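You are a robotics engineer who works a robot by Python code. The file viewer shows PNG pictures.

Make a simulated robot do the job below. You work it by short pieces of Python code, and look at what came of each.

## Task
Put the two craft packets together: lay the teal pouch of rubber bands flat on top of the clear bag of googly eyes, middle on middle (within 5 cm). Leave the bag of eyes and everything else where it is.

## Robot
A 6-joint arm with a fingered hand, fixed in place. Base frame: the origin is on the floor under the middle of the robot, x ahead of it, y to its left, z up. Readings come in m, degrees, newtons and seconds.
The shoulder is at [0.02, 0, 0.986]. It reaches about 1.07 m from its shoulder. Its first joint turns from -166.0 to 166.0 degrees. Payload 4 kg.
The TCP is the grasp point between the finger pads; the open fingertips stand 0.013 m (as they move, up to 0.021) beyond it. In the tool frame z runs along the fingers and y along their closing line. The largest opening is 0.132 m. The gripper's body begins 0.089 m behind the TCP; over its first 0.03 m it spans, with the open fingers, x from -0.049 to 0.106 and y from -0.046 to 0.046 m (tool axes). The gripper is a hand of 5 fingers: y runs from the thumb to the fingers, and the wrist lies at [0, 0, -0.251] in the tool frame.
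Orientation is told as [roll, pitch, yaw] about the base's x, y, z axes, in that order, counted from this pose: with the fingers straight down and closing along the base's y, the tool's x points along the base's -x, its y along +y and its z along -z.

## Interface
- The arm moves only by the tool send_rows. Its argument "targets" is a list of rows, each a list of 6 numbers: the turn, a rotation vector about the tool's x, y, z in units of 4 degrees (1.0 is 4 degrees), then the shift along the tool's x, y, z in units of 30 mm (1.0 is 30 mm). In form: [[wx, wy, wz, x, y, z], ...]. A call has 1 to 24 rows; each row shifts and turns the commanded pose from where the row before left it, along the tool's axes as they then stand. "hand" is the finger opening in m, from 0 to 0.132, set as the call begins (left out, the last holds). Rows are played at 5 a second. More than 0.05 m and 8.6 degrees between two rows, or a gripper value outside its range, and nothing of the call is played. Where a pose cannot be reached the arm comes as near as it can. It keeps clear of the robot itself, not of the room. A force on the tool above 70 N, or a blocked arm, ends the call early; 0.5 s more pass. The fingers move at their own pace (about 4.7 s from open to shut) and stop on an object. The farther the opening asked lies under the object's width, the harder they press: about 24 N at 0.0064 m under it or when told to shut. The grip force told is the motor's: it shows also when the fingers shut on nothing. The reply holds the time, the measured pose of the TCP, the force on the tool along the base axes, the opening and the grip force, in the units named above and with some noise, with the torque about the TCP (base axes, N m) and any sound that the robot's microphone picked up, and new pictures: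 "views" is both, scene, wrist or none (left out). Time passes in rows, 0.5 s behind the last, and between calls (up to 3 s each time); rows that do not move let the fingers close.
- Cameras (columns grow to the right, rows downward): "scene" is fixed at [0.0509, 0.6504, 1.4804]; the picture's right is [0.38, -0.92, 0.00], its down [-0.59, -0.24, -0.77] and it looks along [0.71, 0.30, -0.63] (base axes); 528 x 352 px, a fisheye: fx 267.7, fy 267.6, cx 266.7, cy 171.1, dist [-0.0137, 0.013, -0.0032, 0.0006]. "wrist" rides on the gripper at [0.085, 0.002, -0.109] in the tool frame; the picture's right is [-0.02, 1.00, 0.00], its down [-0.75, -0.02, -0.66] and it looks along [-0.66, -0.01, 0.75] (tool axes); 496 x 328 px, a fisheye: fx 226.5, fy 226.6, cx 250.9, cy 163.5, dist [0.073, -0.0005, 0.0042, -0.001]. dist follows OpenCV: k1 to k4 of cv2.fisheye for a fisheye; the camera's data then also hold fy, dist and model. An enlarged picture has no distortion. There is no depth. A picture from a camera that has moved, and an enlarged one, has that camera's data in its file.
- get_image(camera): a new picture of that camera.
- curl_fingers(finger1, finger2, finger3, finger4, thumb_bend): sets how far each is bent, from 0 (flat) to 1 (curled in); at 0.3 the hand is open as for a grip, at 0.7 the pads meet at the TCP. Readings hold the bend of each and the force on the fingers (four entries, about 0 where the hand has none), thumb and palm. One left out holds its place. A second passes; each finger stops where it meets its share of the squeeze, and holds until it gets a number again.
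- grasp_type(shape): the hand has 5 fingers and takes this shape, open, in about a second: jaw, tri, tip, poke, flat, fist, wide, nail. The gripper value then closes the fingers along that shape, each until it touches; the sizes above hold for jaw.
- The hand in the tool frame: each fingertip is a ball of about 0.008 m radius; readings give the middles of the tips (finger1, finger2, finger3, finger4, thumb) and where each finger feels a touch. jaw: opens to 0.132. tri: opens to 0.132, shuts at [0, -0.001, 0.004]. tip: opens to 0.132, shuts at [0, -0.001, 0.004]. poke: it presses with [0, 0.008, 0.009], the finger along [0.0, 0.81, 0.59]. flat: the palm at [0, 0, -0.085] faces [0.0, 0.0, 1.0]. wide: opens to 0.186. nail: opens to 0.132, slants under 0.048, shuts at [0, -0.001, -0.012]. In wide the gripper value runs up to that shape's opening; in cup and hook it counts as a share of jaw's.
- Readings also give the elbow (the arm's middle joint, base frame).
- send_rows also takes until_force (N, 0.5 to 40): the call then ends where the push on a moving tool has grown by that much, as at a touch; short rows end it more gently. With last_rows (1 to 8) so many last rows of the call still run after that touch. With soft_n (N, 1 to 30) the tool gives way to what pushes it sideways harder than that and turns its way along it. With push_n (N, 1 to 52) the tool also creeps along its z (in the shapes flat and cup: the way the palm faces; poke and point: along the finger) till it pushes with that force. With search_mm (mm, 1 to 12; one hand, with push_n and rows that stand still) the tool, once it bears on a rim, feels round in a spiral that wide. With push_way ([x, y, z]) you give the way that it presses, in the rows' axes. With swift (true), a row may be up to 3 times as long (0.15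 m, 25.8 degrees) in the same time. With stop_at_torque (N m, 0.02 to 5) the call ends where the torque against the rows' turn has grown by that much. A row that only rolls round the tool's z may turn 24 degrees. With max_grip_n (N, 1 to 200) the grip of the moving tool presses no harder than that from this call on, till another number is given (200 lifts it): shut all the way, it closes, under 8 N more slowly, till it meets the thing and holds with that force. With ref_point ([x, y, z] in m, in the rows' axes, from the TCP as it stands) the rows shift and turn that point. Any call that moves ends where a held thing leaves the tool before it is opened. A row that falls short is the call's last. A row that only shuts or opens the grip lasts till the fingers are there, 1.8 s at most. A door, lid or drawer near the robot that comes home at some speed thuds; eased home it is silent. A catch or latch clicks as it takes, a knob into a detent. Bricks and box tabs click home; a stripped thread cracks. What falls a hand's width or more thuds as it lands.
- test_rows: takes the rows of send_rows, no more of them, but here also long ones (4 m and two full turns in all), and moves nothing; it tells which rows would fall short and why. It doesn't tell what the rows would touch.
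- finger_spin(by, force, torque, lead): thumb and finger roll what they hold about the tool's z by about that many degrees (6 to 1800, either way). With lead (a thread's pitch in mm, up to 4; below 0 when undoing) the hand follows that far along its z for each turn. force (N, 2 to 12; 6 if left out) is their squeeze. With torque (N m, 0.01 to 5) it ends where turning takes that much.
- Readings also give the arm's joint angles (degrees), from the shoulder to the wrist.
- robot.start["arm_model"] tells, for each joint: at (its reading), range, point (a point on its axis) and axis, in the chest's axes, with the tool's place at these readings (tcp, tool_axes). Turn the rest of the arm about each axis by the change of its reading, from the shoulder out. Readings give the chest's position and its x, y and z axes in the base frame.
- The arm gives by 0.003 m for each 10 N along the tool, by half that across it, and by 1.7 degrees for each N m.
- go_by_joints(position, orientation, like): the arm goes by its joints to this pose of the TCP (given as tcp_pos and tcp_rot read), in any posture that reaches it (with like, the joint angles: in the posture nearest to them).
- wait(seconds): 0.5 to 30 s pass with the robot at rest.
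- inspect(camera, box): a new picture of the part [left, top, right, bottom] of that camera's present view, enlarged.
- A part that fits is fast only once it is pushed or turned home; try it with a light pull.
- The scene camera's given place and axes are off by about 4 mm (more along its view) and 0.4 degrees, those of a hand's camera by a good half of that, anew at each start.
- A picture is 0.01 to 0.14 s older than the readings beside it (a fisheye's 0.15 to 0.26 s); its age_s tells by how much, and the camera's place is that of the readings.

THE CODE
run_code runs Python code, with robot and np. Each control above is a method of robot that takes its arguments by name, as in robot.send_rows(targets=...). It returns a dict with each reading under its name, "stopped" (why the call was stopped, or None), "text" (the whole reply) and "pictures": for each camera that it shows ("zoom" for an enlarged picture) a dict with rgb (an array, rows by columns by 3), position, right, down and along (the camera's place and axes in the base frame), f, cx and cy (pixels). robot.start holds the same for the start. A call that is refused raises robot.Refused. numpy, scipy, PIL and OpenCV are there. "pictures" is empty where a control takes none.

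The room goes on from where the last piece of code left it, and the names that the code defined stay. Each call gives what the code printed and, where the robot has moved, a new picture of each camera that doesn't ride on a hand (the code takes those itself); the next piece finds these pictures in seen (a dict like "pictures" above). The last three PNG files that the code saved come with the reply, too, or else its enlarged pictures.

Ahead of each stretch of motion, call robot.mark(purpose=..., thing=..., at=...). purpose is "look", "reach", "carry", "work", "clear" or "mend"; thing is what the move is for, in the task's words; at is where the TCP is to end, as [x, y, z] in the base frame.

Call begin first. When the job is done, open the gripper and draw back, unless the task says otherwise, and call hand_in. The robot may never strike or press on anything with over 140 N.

Request:
begin()

```text
The code runs in /workdir/runs/start0.
time_s: 0.0
tcp_pos: [0.2337, 0.3551, 1.0098]
tcp_rot: [0.0, 0.0, 0.0]
wrist_force: [0.3, -0.9, -0.8]
ft_torque: [0.03, 0.01, 0.0]
opening: 0.1319
gripper_force: 0.0
shape: jaw
bend: [0.3, 0.3, 0.3, 0.3, 0.3]
finger forces: [0.0, 0.0, 0.0, 0.0, 0.0, 0.1]
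fingertips: [[0.0361, 0.0739, 0.0045], [0.0115, 0.074, 0.0056], [-0.0122, 0.0736, 0.0052], [-0.035, 0.0737, 0.0048], [-0.0003, -0.0761, 0.0031]]
joint angles: [-58.9, 7.2, 0.0, 117.4, 0.0, 55.4, -31.1]
elbow: [0.0702, 0.082, 1.4309]
chest position: [0.0003, 0.0, 0.985]
chest axes: [[1.0, 0.0, 0.0], [0.0, 1.0, 0.0], [0.0, 0.0, 1.0]]
at 0 s; pictures: scene
```

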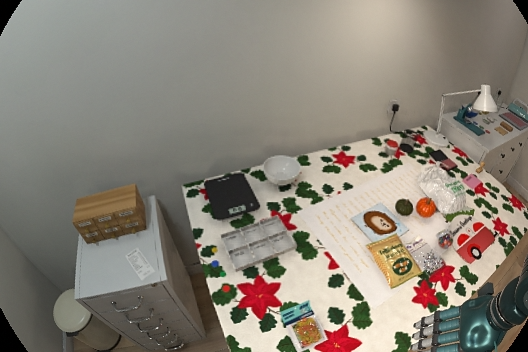

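```python
from PIL import Image
print(robot.start.keys())
print(robot.start['arm_model'])
def sv(r,name,cam='zoom'):
    p=r['pictures'][cam]; Image.fromarray(np.asarray(p['rgb']).astype('uint8')).save(name); return p
z1=sv(robot.inspect(camera='scene',box=[260,280,350,352]),'z1.png')
z2=sv(robot.inspect(camera='scene',box=[380,220,470,290]),'z2.png')
z3=sv(robot.inspect(camera='scene',box=[260,150,528,352]),'z3.png')
print({k:v for k,v in z1.items() if k!='rgb'}, z1['rgb'].shape)
```

```text
dict_keys(['stopped', 'text', 'time_s', 'tcp_pos', 'tcp_rot', 'wrist_force', 'ft_torque', 'opening', 'gripper_force', 'shape', 'bend', 'finger forces', 'fingertips', 'joint angles', 'elbow', 'chest position', 'chest axes', 'pictures', 'arm_model'])
{'at': [-58.91, 7.22, 0.0, 117.38, 0.0, 55.39, -31.09], 'range': [[-164.0, 164.0], [-84.0, 118.0], [0.0, 0.0], [2.0, 147.0], [-84.0, 84.0], [-115.0, 115.0], [-172.0, 172.0]], 'point': [[0.02, 0.0, -0.1761], [0.02, 0.0, 0.0], [0.0289, 0.0147, 0.1353], [0.0702, 0.0832, 0.446], [0.1981, 0.2954, 0.3241], [0.2339, 0.3547, 0.2764], [0.2339, 0.3547, 0.2064]], 'axis': [[0.0, 0.0, -1.0], [-0.8564, 0.5164, 0.0], [0.0, 0.0, 0.0], [-0.8564, 0.5164, 0.0], [-0.2932, -0.4863, -0.8231], [-0.8564, 0.5163, 0.0], [0.0, 0.0001, -1.0]], 'slides': [False, False, False, False, False, False, False], 'tcp': [0.2339, 0.3547, 0.025], 'tool_axes': [[-1.0, -0.0001, 0.0], [-0.0001, 1.0, 0.0001], [0.0, 0.0001, -1.0]]}
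{'position': array([0.0509, 0.6504, 1.4804]), 'right': array([ 0.3836, -0.9235,  0.    ]), 'down': array([-0.5862, -0.2435, -0.7727]), 'along': array([ 0.7136,  0.2964, -0.6348]), 'f': 1265.6, 'cx': 37.4, 'cy': -542.4, 'age_s': 0.253} (528, 528, 3)
at 0 s; pictures: z1.png, z2.png, z3.png
```

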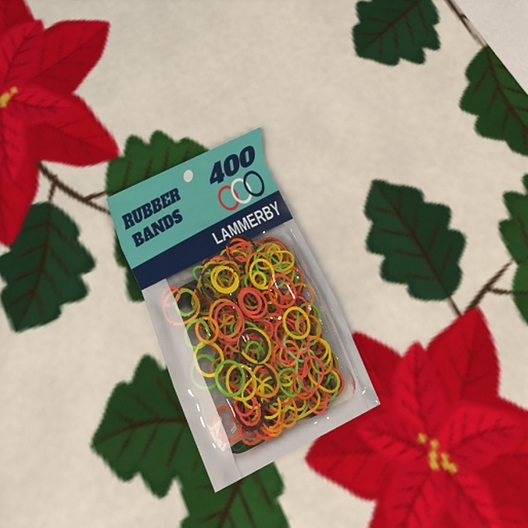

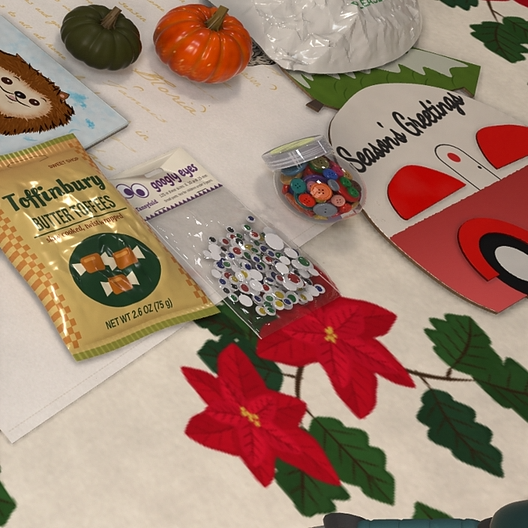

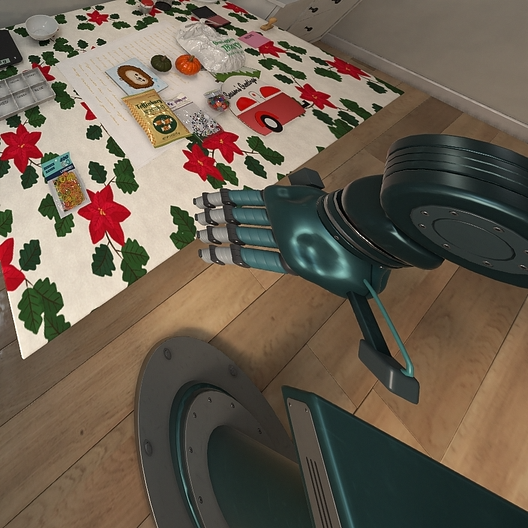

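```python
w0=sv(robot.get_image(camera='wrist'),'w0.png','wrist')
s0=robot.get_image(camera='scene')['pictures']['scene']
print({k:v for k,v in w0.items() if k!='rgb'})
print({k:v for k,v in s0.items() if k!='rgb'})
print({k:v for k,v in z2.items() if k!='rgb'})
Image.fromarray(w0['rgb']).resize((1488,984),Image.LANCZOS).save('w0.png')
```

```text
{'position': array([0.1498, 0.3573, 1.1204]), 'right': array([1.890e-02, 9.998e-01, 6.000e-04]), 'down': array([ 0.7529, -0.0146,  0.6579]), 'along': array([ 0.6579, -0.012 , -0.7531]), 'f': 226.5, 'cx': 250.9, 'cy': 163.5, 'fy': 226.6, 'dist': array([ 0.073 , -0.0005,  0.0042, -0.001 ]), 'model': 'fisheye', 'age_s': 0.177}
{'position': array([0.0509, 0.6504, 1.4804]), 'right': array([ 0.3836, -0.9235,  0.    ]), 'down': array([-0.5862, -0.2435, -0.7727]), 'along': array([ 0.7136,  0.2964, -0.6348]), 'f': 267.7, 'cx': 266.7, 'cy': 171.1, 'fy': 267.6, 'dist': array([-0.0137,  0.013 , -0.0032,  0.0006]), 'model': 'fisheye', 'age_s': 0.253}
{'position': array([0.0509, 0.6504, 1.4804]), 'right': array([ 0.3836, -0.9235,  0.    ]), 'down': array([-0.5862, -0.2435, -0.7727]), 'along': array([ 0.7136,  0.2964, -0.6348]), 'f': 888.0, 'cx': -406.2, 'cy': -96.9, 'age_s': 0.253}
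at 0 s; pictures: w0.png
```

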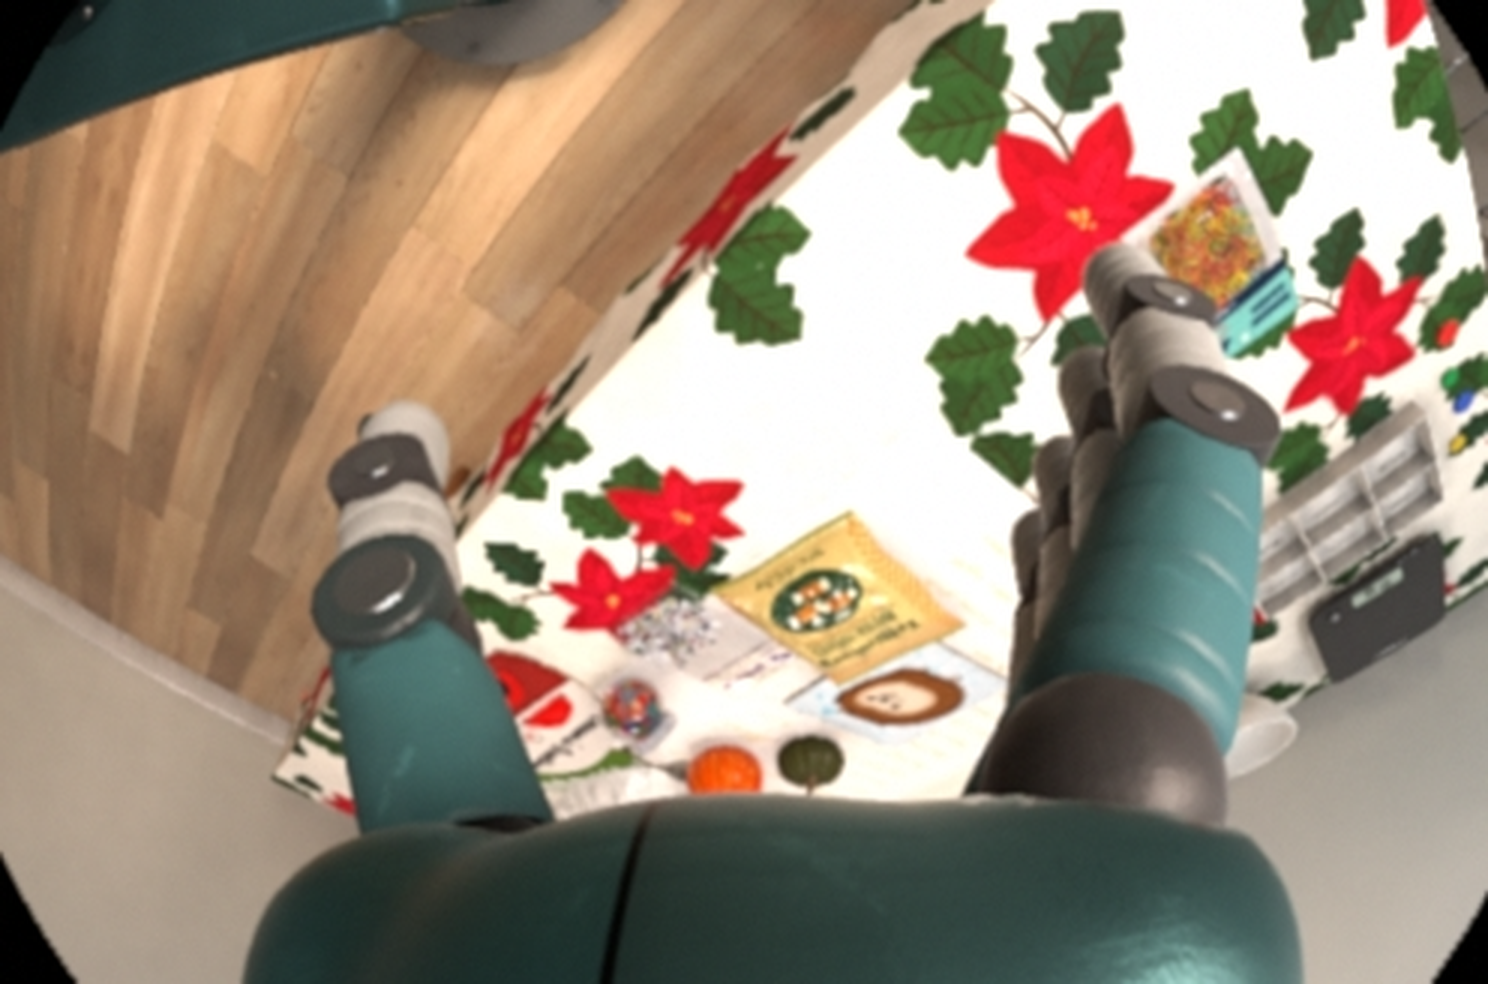

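```python
import cv2
def ray(p,u,v):
    if p.get('model')=='fisheye':
        K=np.array([[p['f'],0,p['cx']],[0,p['fy'],p['cy']],[0,0,1.]])
        x,y=cv2.fisheye.undistortPoints(np.array([[[u,v]]],float),K,np.array(p['dist'],float))[0,0]
    else: x=(u-p['cx'])/p['f']; y=(v-p['cy'])/p['f']
    d=x*p['right']+y*p['down']+p['along']; return np.array(p['position']),d/np.linalg.norm(d)
def proj(p,P):
    P=np.asarray(P,float).reshape(-1,3)-p['position']
    x=P@p['right'];y=P@p['down'];z=P@p['along']
    if p.get('model')=='fisheye':
        r=np.hypot(x,y);th=np.arctan2(r,z);k=p['dist']
        td=th*(1+k[0]*th**2+k[1]*th**4+k[2]*th**6+k[3]*th**8)
        return np.c_[p['cx']+p['f']*td*x/r,p['cy']+p['fy']*td*y/r]
    return np.c_[p['cx']+p['f']*x/z,p['cy']+p['f']*y/z]
def tri(*rs):
    A=np.zeros((3,3));b=np.zeros(3)
    for o,d in rs:
        M=np.eye(3)-np.outer(d,d);A+=M;b+=M@o
    P=np.linalg.solve(A,b)
    return P,[round(float(np.linalg.norm(np.cross(P-o,d))),4) for o,d in rs]
def onz(p,u,v,z):
    o,d=ray(p,u,v);return o+d*(z-o[2])/d[2]
W=lambda u,v:ray(w0,(u+.5)/3-.5,(v+.5)/3-.5)
print(tri(W(1079,218),ray(z1,436,455)))
print(tri(W(683,517),ray(z2,250,417)))
print(tri(W(613,599),ray(z2,331,334)))
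print(tri(W(1238,149),ray(z1,216,491)))
print(tri(W(850,513),ray(z2,76,360)))
wz1=sv(robot.inspect(camera='wrist',box=[345,35,445,135]),'wz1.png')
wz2=sv(robot.inspect(camera='wrist',box=[180,150,290,260]),'wz2.png')
```

```text
(array([0.26663005, 0.54177434, 0.7547534 ]), [0.0015, 0.0015])
(array([0.48929335, 0.29923869, 0.75915192]), [0.0001, 0.0001])
(array([0.58511013, 0.2303216 , 0.75778186]), [0.001, 0.001])
(array([0.21312722, 0.63165899, 0.76112843]), [0.002, 0.002])
(array([0.48187479, 0.42079423, 0.76432716]), [0.0007, 0.0007])
at 0 s; pictures: wz1.png, wz2.png
```

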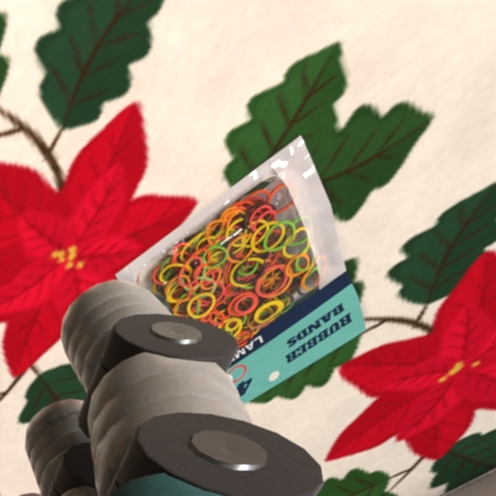

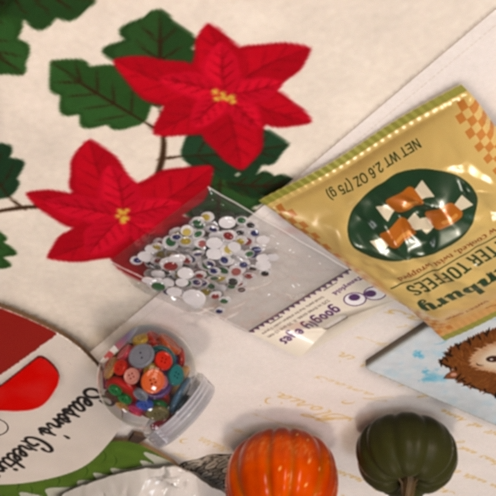

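```python
print(tri(ray(wz1,65,257),ray(z1,436,455)))
print(tri(ray(wz2,223,97),ray(z2,250,417)))
print(tri(ray(wz2,123,215),ray(z2,331,334)))
print('corners')
print(tri(ray(wz1,302,136),ray(z1,216,491)))
print(tri(ray(wz1,117,274),ray(z1,381,404)))
print(tri(ray(wz1,273,377),ray(z1,188,175)))
print(tri(ray(wz1,346,273),ray(z1,140,290)))
def ortho(p,c,half,z,n=700):
    xs=np.linspace(c[0]+half,c[0]-half,n);ys=np.linspace(c[1]+half,c[1]-half,n)
    X,Y=np.meshgrid(xs,ys,indexing='ij')
    uv=proj(p,np.c_[X.ravel(),Y.ravel(),np.full(n*n,z)]).astype('float32')
    im=cv2.remap(np.ascontiguousarray(p['rgb']),uv[:,0].reshape(n,n),uv[:,1].reshape(n,n),cv2.INTER_CUBIC)
    for g in np.arange(-1,1.2,0.02):
        r=int(round((c[0]+half-g)/(2*half)*(n-1)));cc=int(round((c[1]+half-g)/(2*half)*(n-1)))
        if 0<=r<n: cv2.line(im,(0,r),(12,r),(0,0,255),1);cv2.putText(im,'%.2f'%g,(14,r+4),0,.4,(0,0,255),1)
        if 0<=cc<n: cv2.line(im,(cc,0),(cc,12),(0,0,255),1);cv2.putText(im,'%.2f'%g,(cc-14,24),0,.4,(0,0,255),1)
    return im
Image.fromarray(np.hstack([ortho(z1,(.28,.61),.1,.76),ortho(wz1,(.28,.61),.1,.76)])).save('o1.png')
Image.fromarray(np.hstack([ortho(z2,(.61,.3),.12,.76),ortho(wz2,(.61,.3),.12,.76)])).save('o2.png')
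for uv in [(107,195),(262,127),(381,404),(216,491)]: print(onz(z1,*uv,.762))
for uv in [(181,149),(340,293),(263,340),(108,182)]: print(onz(z2,*uv,.762))
```

```text
(array([0.26638089, 0.5420092 , 0.75640889]), [0.0013, 0.0013])
(array([0.48782927, 0.30033661, 0.76246295]), [0.0005, 0.0005])
(array([0.58106039, 0.23336748, 0.76365737]), [0.0006, 0.0006])
corners
(array([0.21280015, 0.63170764, 0.76282669]), [0.0019, 0.0019])
(array([0.27407636, 0.5697002 , 0.76202223]), [0.0015, 0.0015])
(array([0.33441991, 0.68294212, 0.76390416]), [0.0015, 0.0015])
(array([0.274689  , 0.68887564, 0.76434588]), [0.0011, 0.0011])
[0.31120741 0.71908647 0.762     ]
[0.37559147 0.6529604  0.762     ]
[0.27566589 0.5695861  0.762     ]
[0.21497698 0.63181287 0.762     ]
[0.73219454 0.3273264  0.762     ]
[0.62510277 0.21780998 0.762     ]
[0.55646185 0.28279832 0.762     ]
[0.66624714 0.39264484 0.762     ]
at 0 s; pictures: o1.png, o2.png
```

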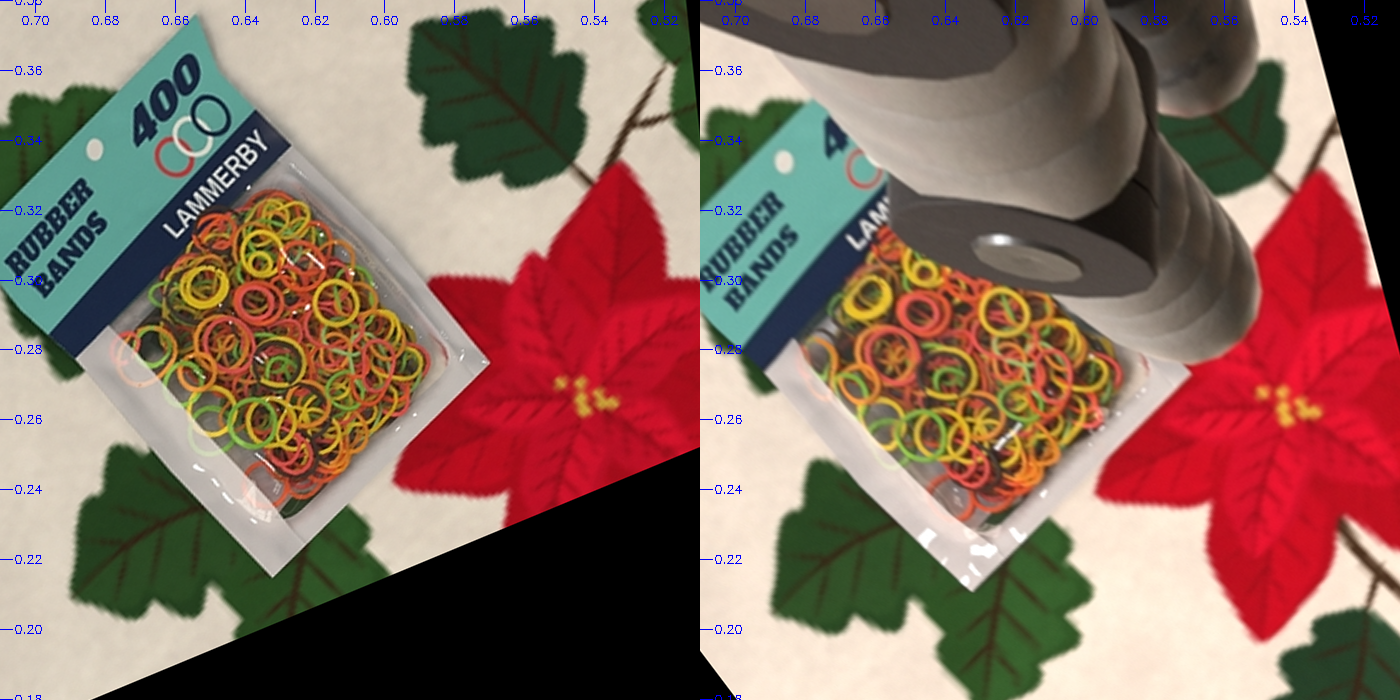

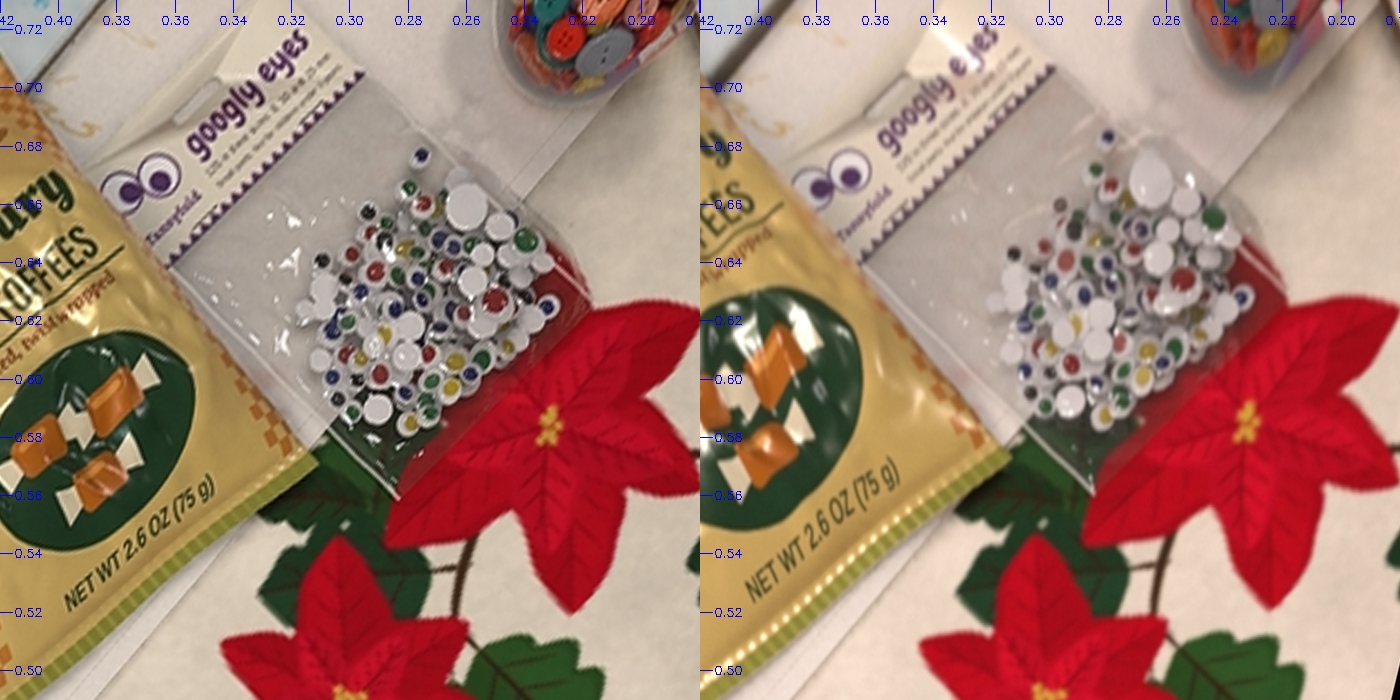

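```python
z1b=sv(robot.inspect(camera='scene',box=[274,294,332,352]),'z1b.png')
z2b=sv(robot.inspect(camera='scene',box=[395,230,450,285]),'z2b.png')
wz1b=sv(robot.inspect(camera='wrist',box=[365,45,440,120]),'wz1b.png')
wz2b=sv(robot.inspect(camera='wrist',box=[198,178,272,252]),'wz2b.png')
up=lambda p:np.array(Image.fromarray(p['rgb']).resize((900,900),Image.LANCZOS))
Image.fromarray(np.hstack([up(z1b),up(wz1b)])).save('a.png')
Image.fromarray(np.hstack([up(z2b),up(wz2b)])).save('b.png')
Image.fromarray(np.hstack([ortho(z2b,(.645,.305),.11,.76,880),ortho(wz2b,(.645,.305),.11,.76,880)])).save('o2.png')
```

```text
at 0 s; pictures: a.png, b.png, o2.png
```

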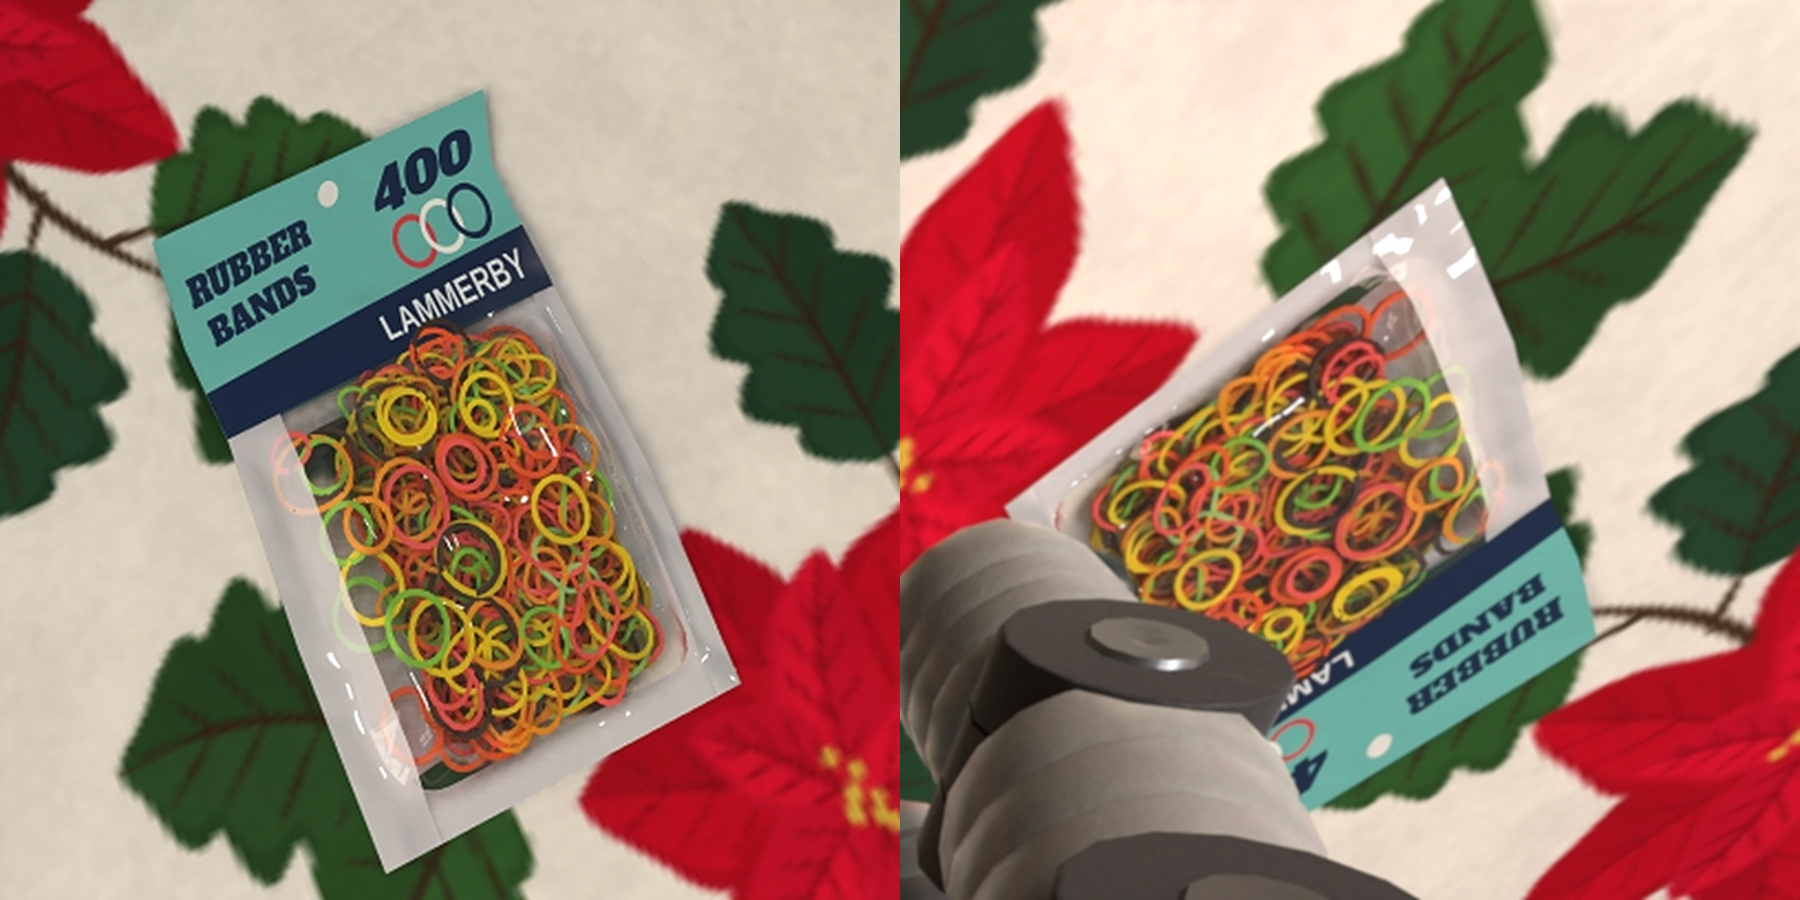

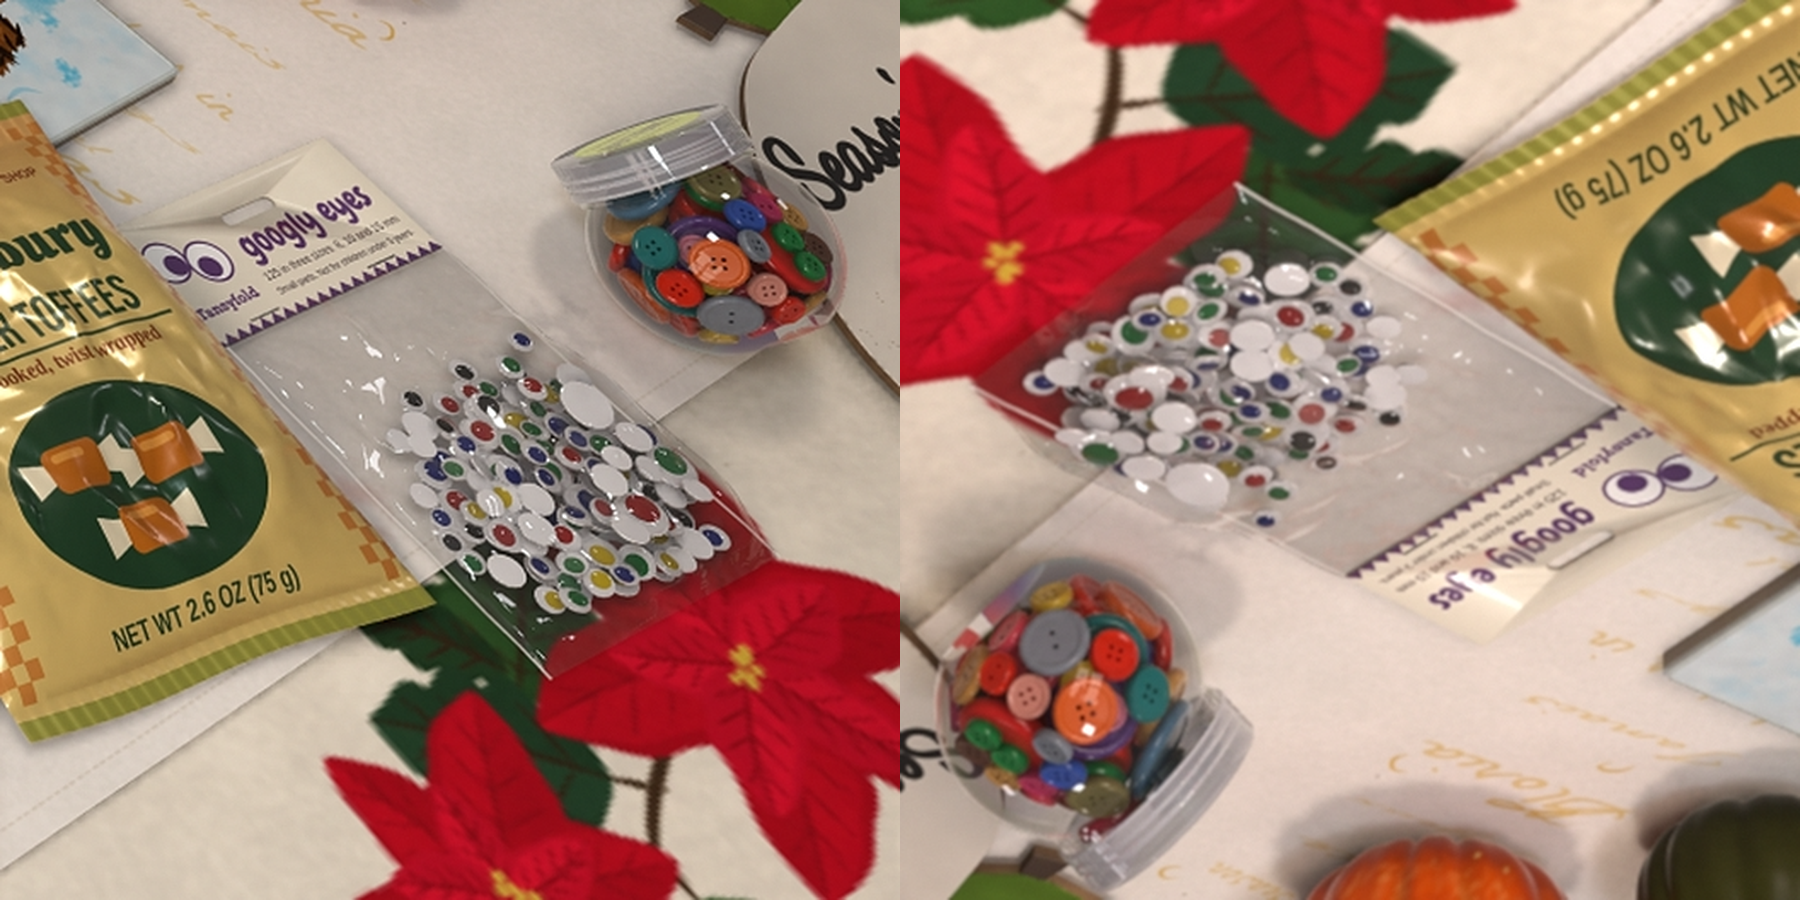

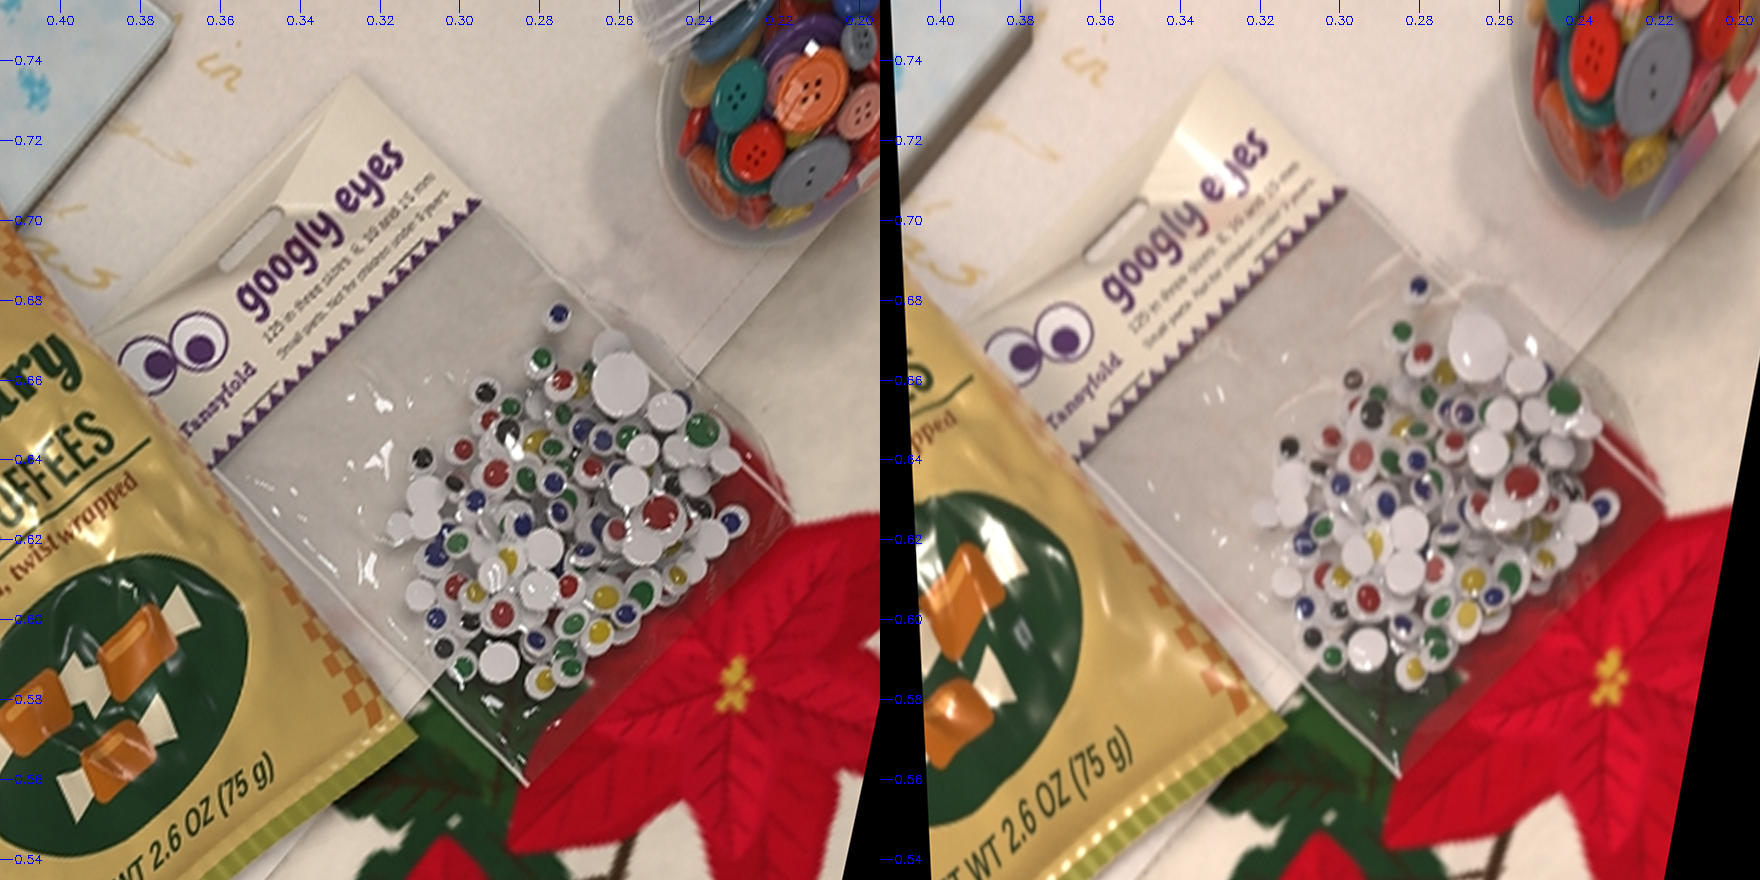

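```python
from scipy.spatial.transform import Rotation as Rot
R0=np.diag([-1.,1,-1])
def Rof(rpy): return Rot.from_euler('xyz',rpy,degrees=True).as_matrix()@R0
def rows_from(p,R,poses):
    rows=[];p=np.array(p,float)
    for q,Q in poses:
        w=Rot.from_matrix(R.T@Q).as_rotvec(degrees=True)/4
        s=R.T@(np.array(q)-p)/.03
        rows.append([float(x) for x in np.r_[w,s]]);p=np.array(q,float);R=Q
    return rows
ease=lambda t:3*t*t-2*t**3
def bez(P,t):
    P=[np.array(x,float) for x in P]
    while len(P)>1:P=[a+(b-a)*t for a,b in zip(P,P[1:])]
    return P[0]
def curve(P,y0,y1,n):
    ts=np.linspace(0,1,400);pts=np.array([bez(P,t) for t in ts])
    L=np.r_[0,np.cumsum(np.linalg.norm(np.diff(pts,axis=0),axis=1))];out=[]
    for i in range(1,n+1):
        e=ease(i/n);out.append((bez(P,np.interp(e*L[-1],L,ts)),Rof([0,0,y0+(y1-y0)*e])))
    return out
p0=np.array(robot.start['tcp_pos']);pre=np.array([.281,.632,.825])
rows=rows_from(p0,Rof([0,0,0]),curve([p0,[.275,.60,1.0],pre+[0,0,.08],pre],0,43,14))
print(np.abs(np.array(rows)).max(0), robot.test_rows(targets=rows)['text'])
robot.mark(purpose='reach',thing='teal pouch of rubber bands',at=[.281,.632,.778])
r=robot.send_rows(targets=rows,hand=0.108,views='wrist')
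print(r['text'])
w1=robot.get_image(camera='wrist')['pictures']['wrist']
Image.fromarray(w1['rgb']).resize((1488,984),Image.LANCZOS).save('w1.png')
Image.fromarray(np.hstack([ortho(z1b,(.29,.64),.1,.76),ortho(w1,(.29,.64),.1,.76)])).save('o1.png')
```

```text
[0.         0.         1.14395044 0.60470406 1.15926249 0.99785638] would fall short: row 3, 4, 5 (row 3: the arm would meet the robot's body; short by 0.006 m and 1.0 degrees; another posture of the arm reaches the last pose)
fingertips at the last pose, as now bent (base frame): [[0.205, 0.662, 0.821], [0.222, 0.677, 0.821], [0.239, 0.694, 0.821], [0.256, 0.709, 0.821], [0.333, 0.576, 0.823]]
time_s: 1.1
tcp_pos: [0.2389, 0.391, 1.008]
tcp_rot: [-0.2, 0.0, 4.1]
wrist_force: [0.8, 0.5, 0.4]
ft_torque: [-0.04, -0.02, 0.04]
opening: 0.1112
gripper_force: 0.1
shape: jaw
bend: [0.37, 0.37, 0.37, 0.37, 0.36]
finger forces: [0.1, 0.0, 0.0, 0.0, 0.0, 0.0]
fingertips: [[0.0348, 0.0629, 0.0052], [0.0115, 0.0628, 0.0049], [-0.0124, 0.0625, 0.0051], [-0.0354, 0.0624, 0.0051], [0.0006, -0.0648, 0.0041]]
joint angles: [-60.8, 11.3, 0.0, 112.2, 0.1, 56.6, -33.4]
elbow: [0.0835, 0.1127, 1.422]
out of reach, approached as far as the arm can: row 3 (row 3: the arm would meet the robot's body; short by 0.007 m and 1.0 degrees)
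joints allow a turn about the tool's z of: [200.0, -130.0]
chest position: [0.0003, 0.0, 0.985]
chest axes: [[1.0, 0.0, 0.0], [0.0, 1.0, 0.0], [0.0, 0.0, 1.0]]
at 1 s; pictures: scene, w1.png, o1.png
```

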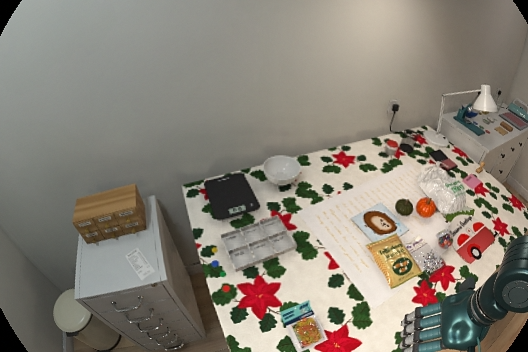

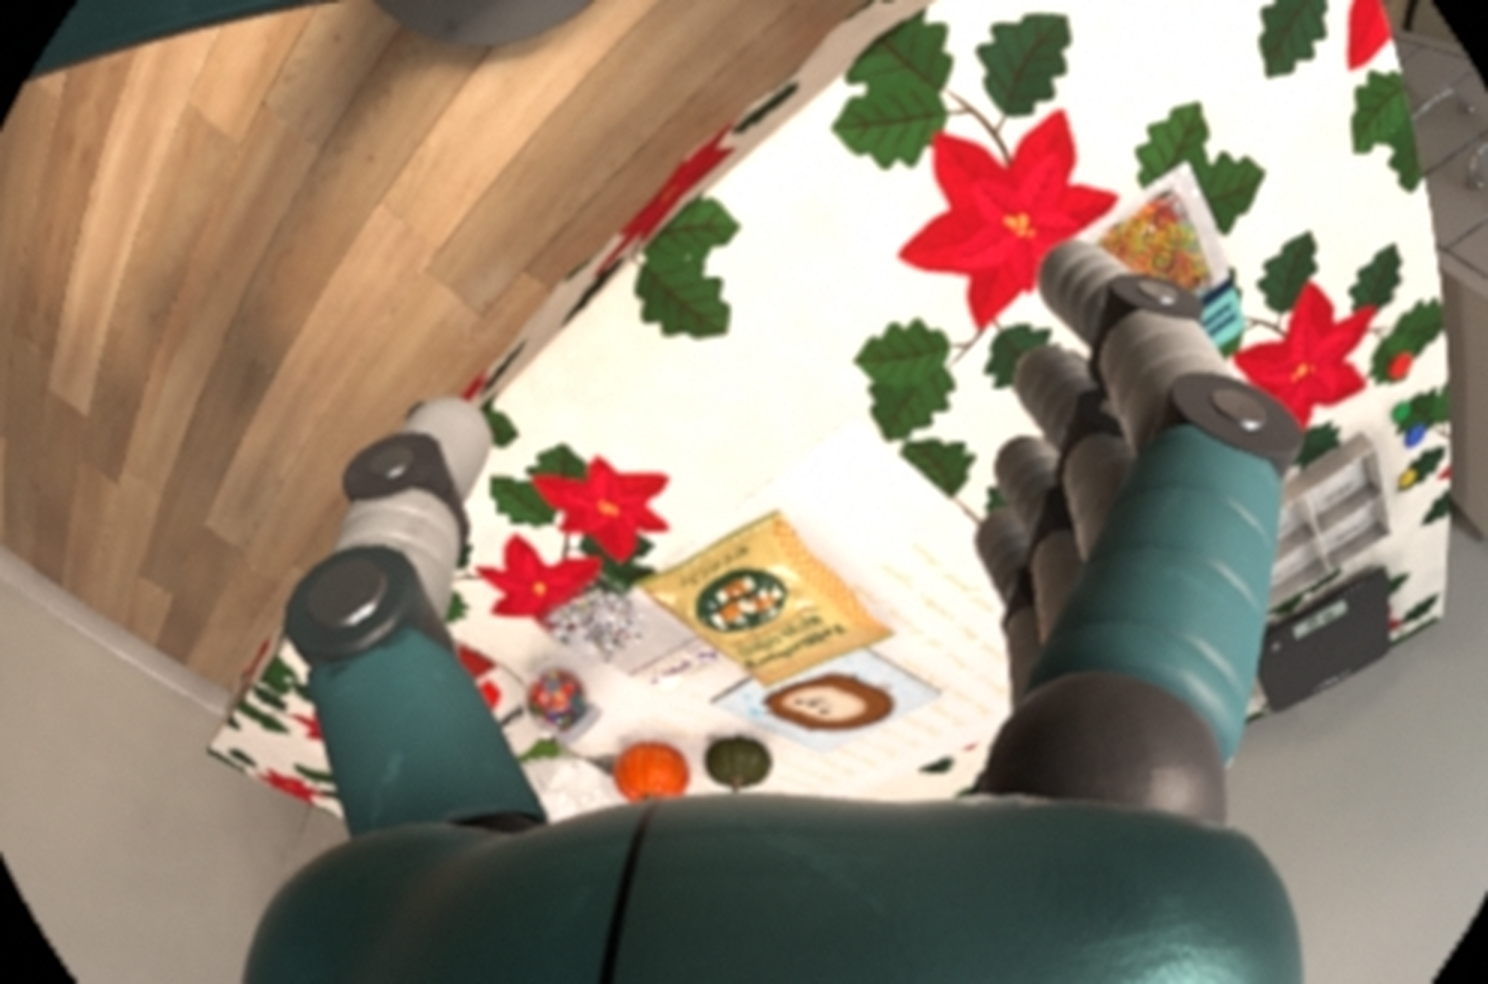

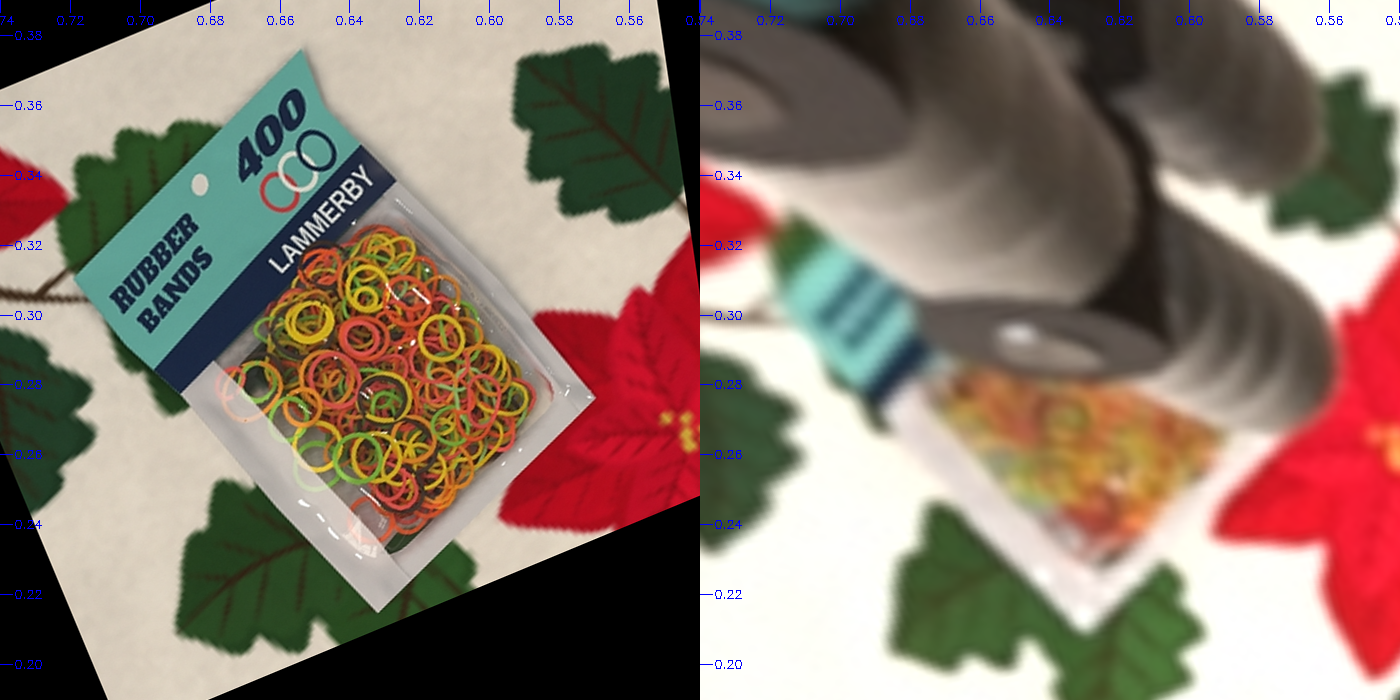

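```python
p0=np.array(r['tcp_pos']);Rc=Rof(r['tcp_rot'])
cands={'same':[p0,[.275,.60,1.0],pre+[0,0,.08],pre],
'straight':[p0,pre+[0,0,.06],pre],
'out':[p0,[.31,.50,.99],pre+[0,0,.08],pre],
'out2':[p0,[.36,.50,.98],pre+[0,0,.08],pre]}
RW={}
for k,P in cands.items():
    RW[k]=rows_from(p0,Rc,curve(P,4.1,43,13));print(k,robot.test_rows(targets=RW[k])['text'])
```

```text
same would fall short: row 1, 2, 3, 4, 5 (row 1: the arm would meet the robot's body; short by 0.005 m and 1.0 degrees; another posture of the arm reaches the last pose)
fingertips at the last pose, as now bent (base frame): [[0.213, 0.655, 0.821], [0.23, 0.671, 0.821], [0.248, 0.687, 0.821], [0.264, 0.703, 0.822], [0.326, 0.586, 0.822]]
straight would fall short: row 1, 2, 3, 4 (row 1: the arm would meet the robot's body; short by 0.004 m and 1.0 degrees; another posture of the arm reaches the last pose)
fingertips at the last pose, as now bent (base frame): [[0.213, 0.655, 0.821], [0.23, 0.671, 0.821], [0.247, 0.688, 0.821], [0.264, 0.703, 0.821], [0.326, 0.586, 0.822]]
out every row is in reach
fingertips at the last pose, as now bent (base frame): [[0.213, 0.655, 0.821], [0.23, 0.671, 0.821], [0.247, 0.687, 0.821], [0.264, 0.703, 0.821], [0.326, 0.586, 0.822]]
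out2 every row is in reach
fingertips at the last pose, as now bent (base frame): [[0.213, 0.656, 0.821], [0.23, 0.671, 0.821], [0.248, 0.688, 0.821], [0.264, 0.703, 0.821], [0.326, 0.586, 0.822]]
at 1 s; pictures: scene
```

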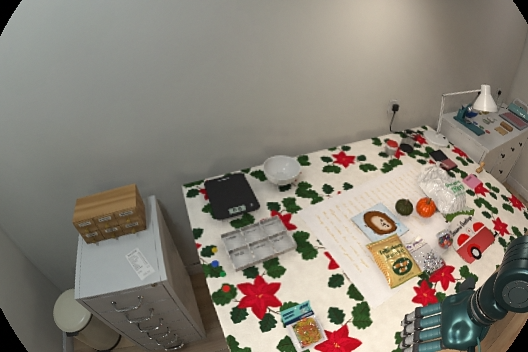

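```python
poses=curve(cands['out'],4.1,43,13)
ext=[(np.array(q),Rof([0,0,43])) for q in ([.281,.632,.77],[.281,.632,.83],[.36,.57,.88],[.45,.47,.89],[.55,.37,.88],[.63,.29,.84],[.63,.29,.78])]
t=robot.test_rows(targets=rows_from(p0,Rc,poses+ext))['text'];print(t)
if 'every row' in t:
    robot.mark(purpose='reach',thing='teal pouch of rubber bands',at=[.281,.632,.778])
    r=robot.send_rows(targets=RW['out'],hand=0.108,views='none')
    print(r['text'])
    w1=robot.get_image(camera='wrist')['pictures']['wrist']
    Image.fromarray(w1['rgb']).resize((1488,984),Image.LANCZOS).save('w1.png')
    wz3=sv(robot.inspect(camera='wrist',box=[165,35,340,210]),'wz3.png')
    Image.fromarray(np.hstack([ortho(z1b,(.29,.64),.1,.76),ortho(wz3,(.29,.64),.1,.76)])).save('o1.png')
```

```text
every row is in reach
fingertips at the last pose, as now bent (base frame): [[0.563, 0.314, 0.775], [0.58, 0.33, 0.775], [0.597, 0.346, 0.775], [0.614, 0.362, 0.775], [0.676, 0.245, 0.776]]
time_s: 4.2
tcp_pos: [0.2807, 0.6335, 0.8251]
tcp_rot: [0.0, -0.2, 43.2]
wrist_force: [0.5, 0.2, -0.7]
ft_torque: [0.0, 0.01, 0.02]
opening: 0.108
gripper_force: 0.0
shape: jaw
bend: [0.37, 0.37, 0.37, 0.37, 0.38]
finger forces: [0.0, 0.1, 0.0, 0.0, 0.1, 0.1]
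fingertips: [[0.0353, 0.0621, 0.0061], [0.0119, 0.0625, 0.0061], [-0.0112, 0.0617, 0.0056], [-0.0354, 0.0627, 0.006], [0.0003, -0.0643, 0.0031]]
joint angles: [-67.6, 49.1, 0.0, 76.5, 0.1, 54.2, -65.6]
elbow: [0.1627, 0.3397, 1.2529]
joints allow a turn about the tool's z of: [230.0, -100.0]
chest position: [0.0003, 0.0, 0.985]
chest axes: [[1.0, 0.0, 0.0], [0.0, 1.0, 0.0], [0.0, 0.0, 1.0]]
at 4 s; pictures: scene, w1.png, wz3.png, o1.png
```

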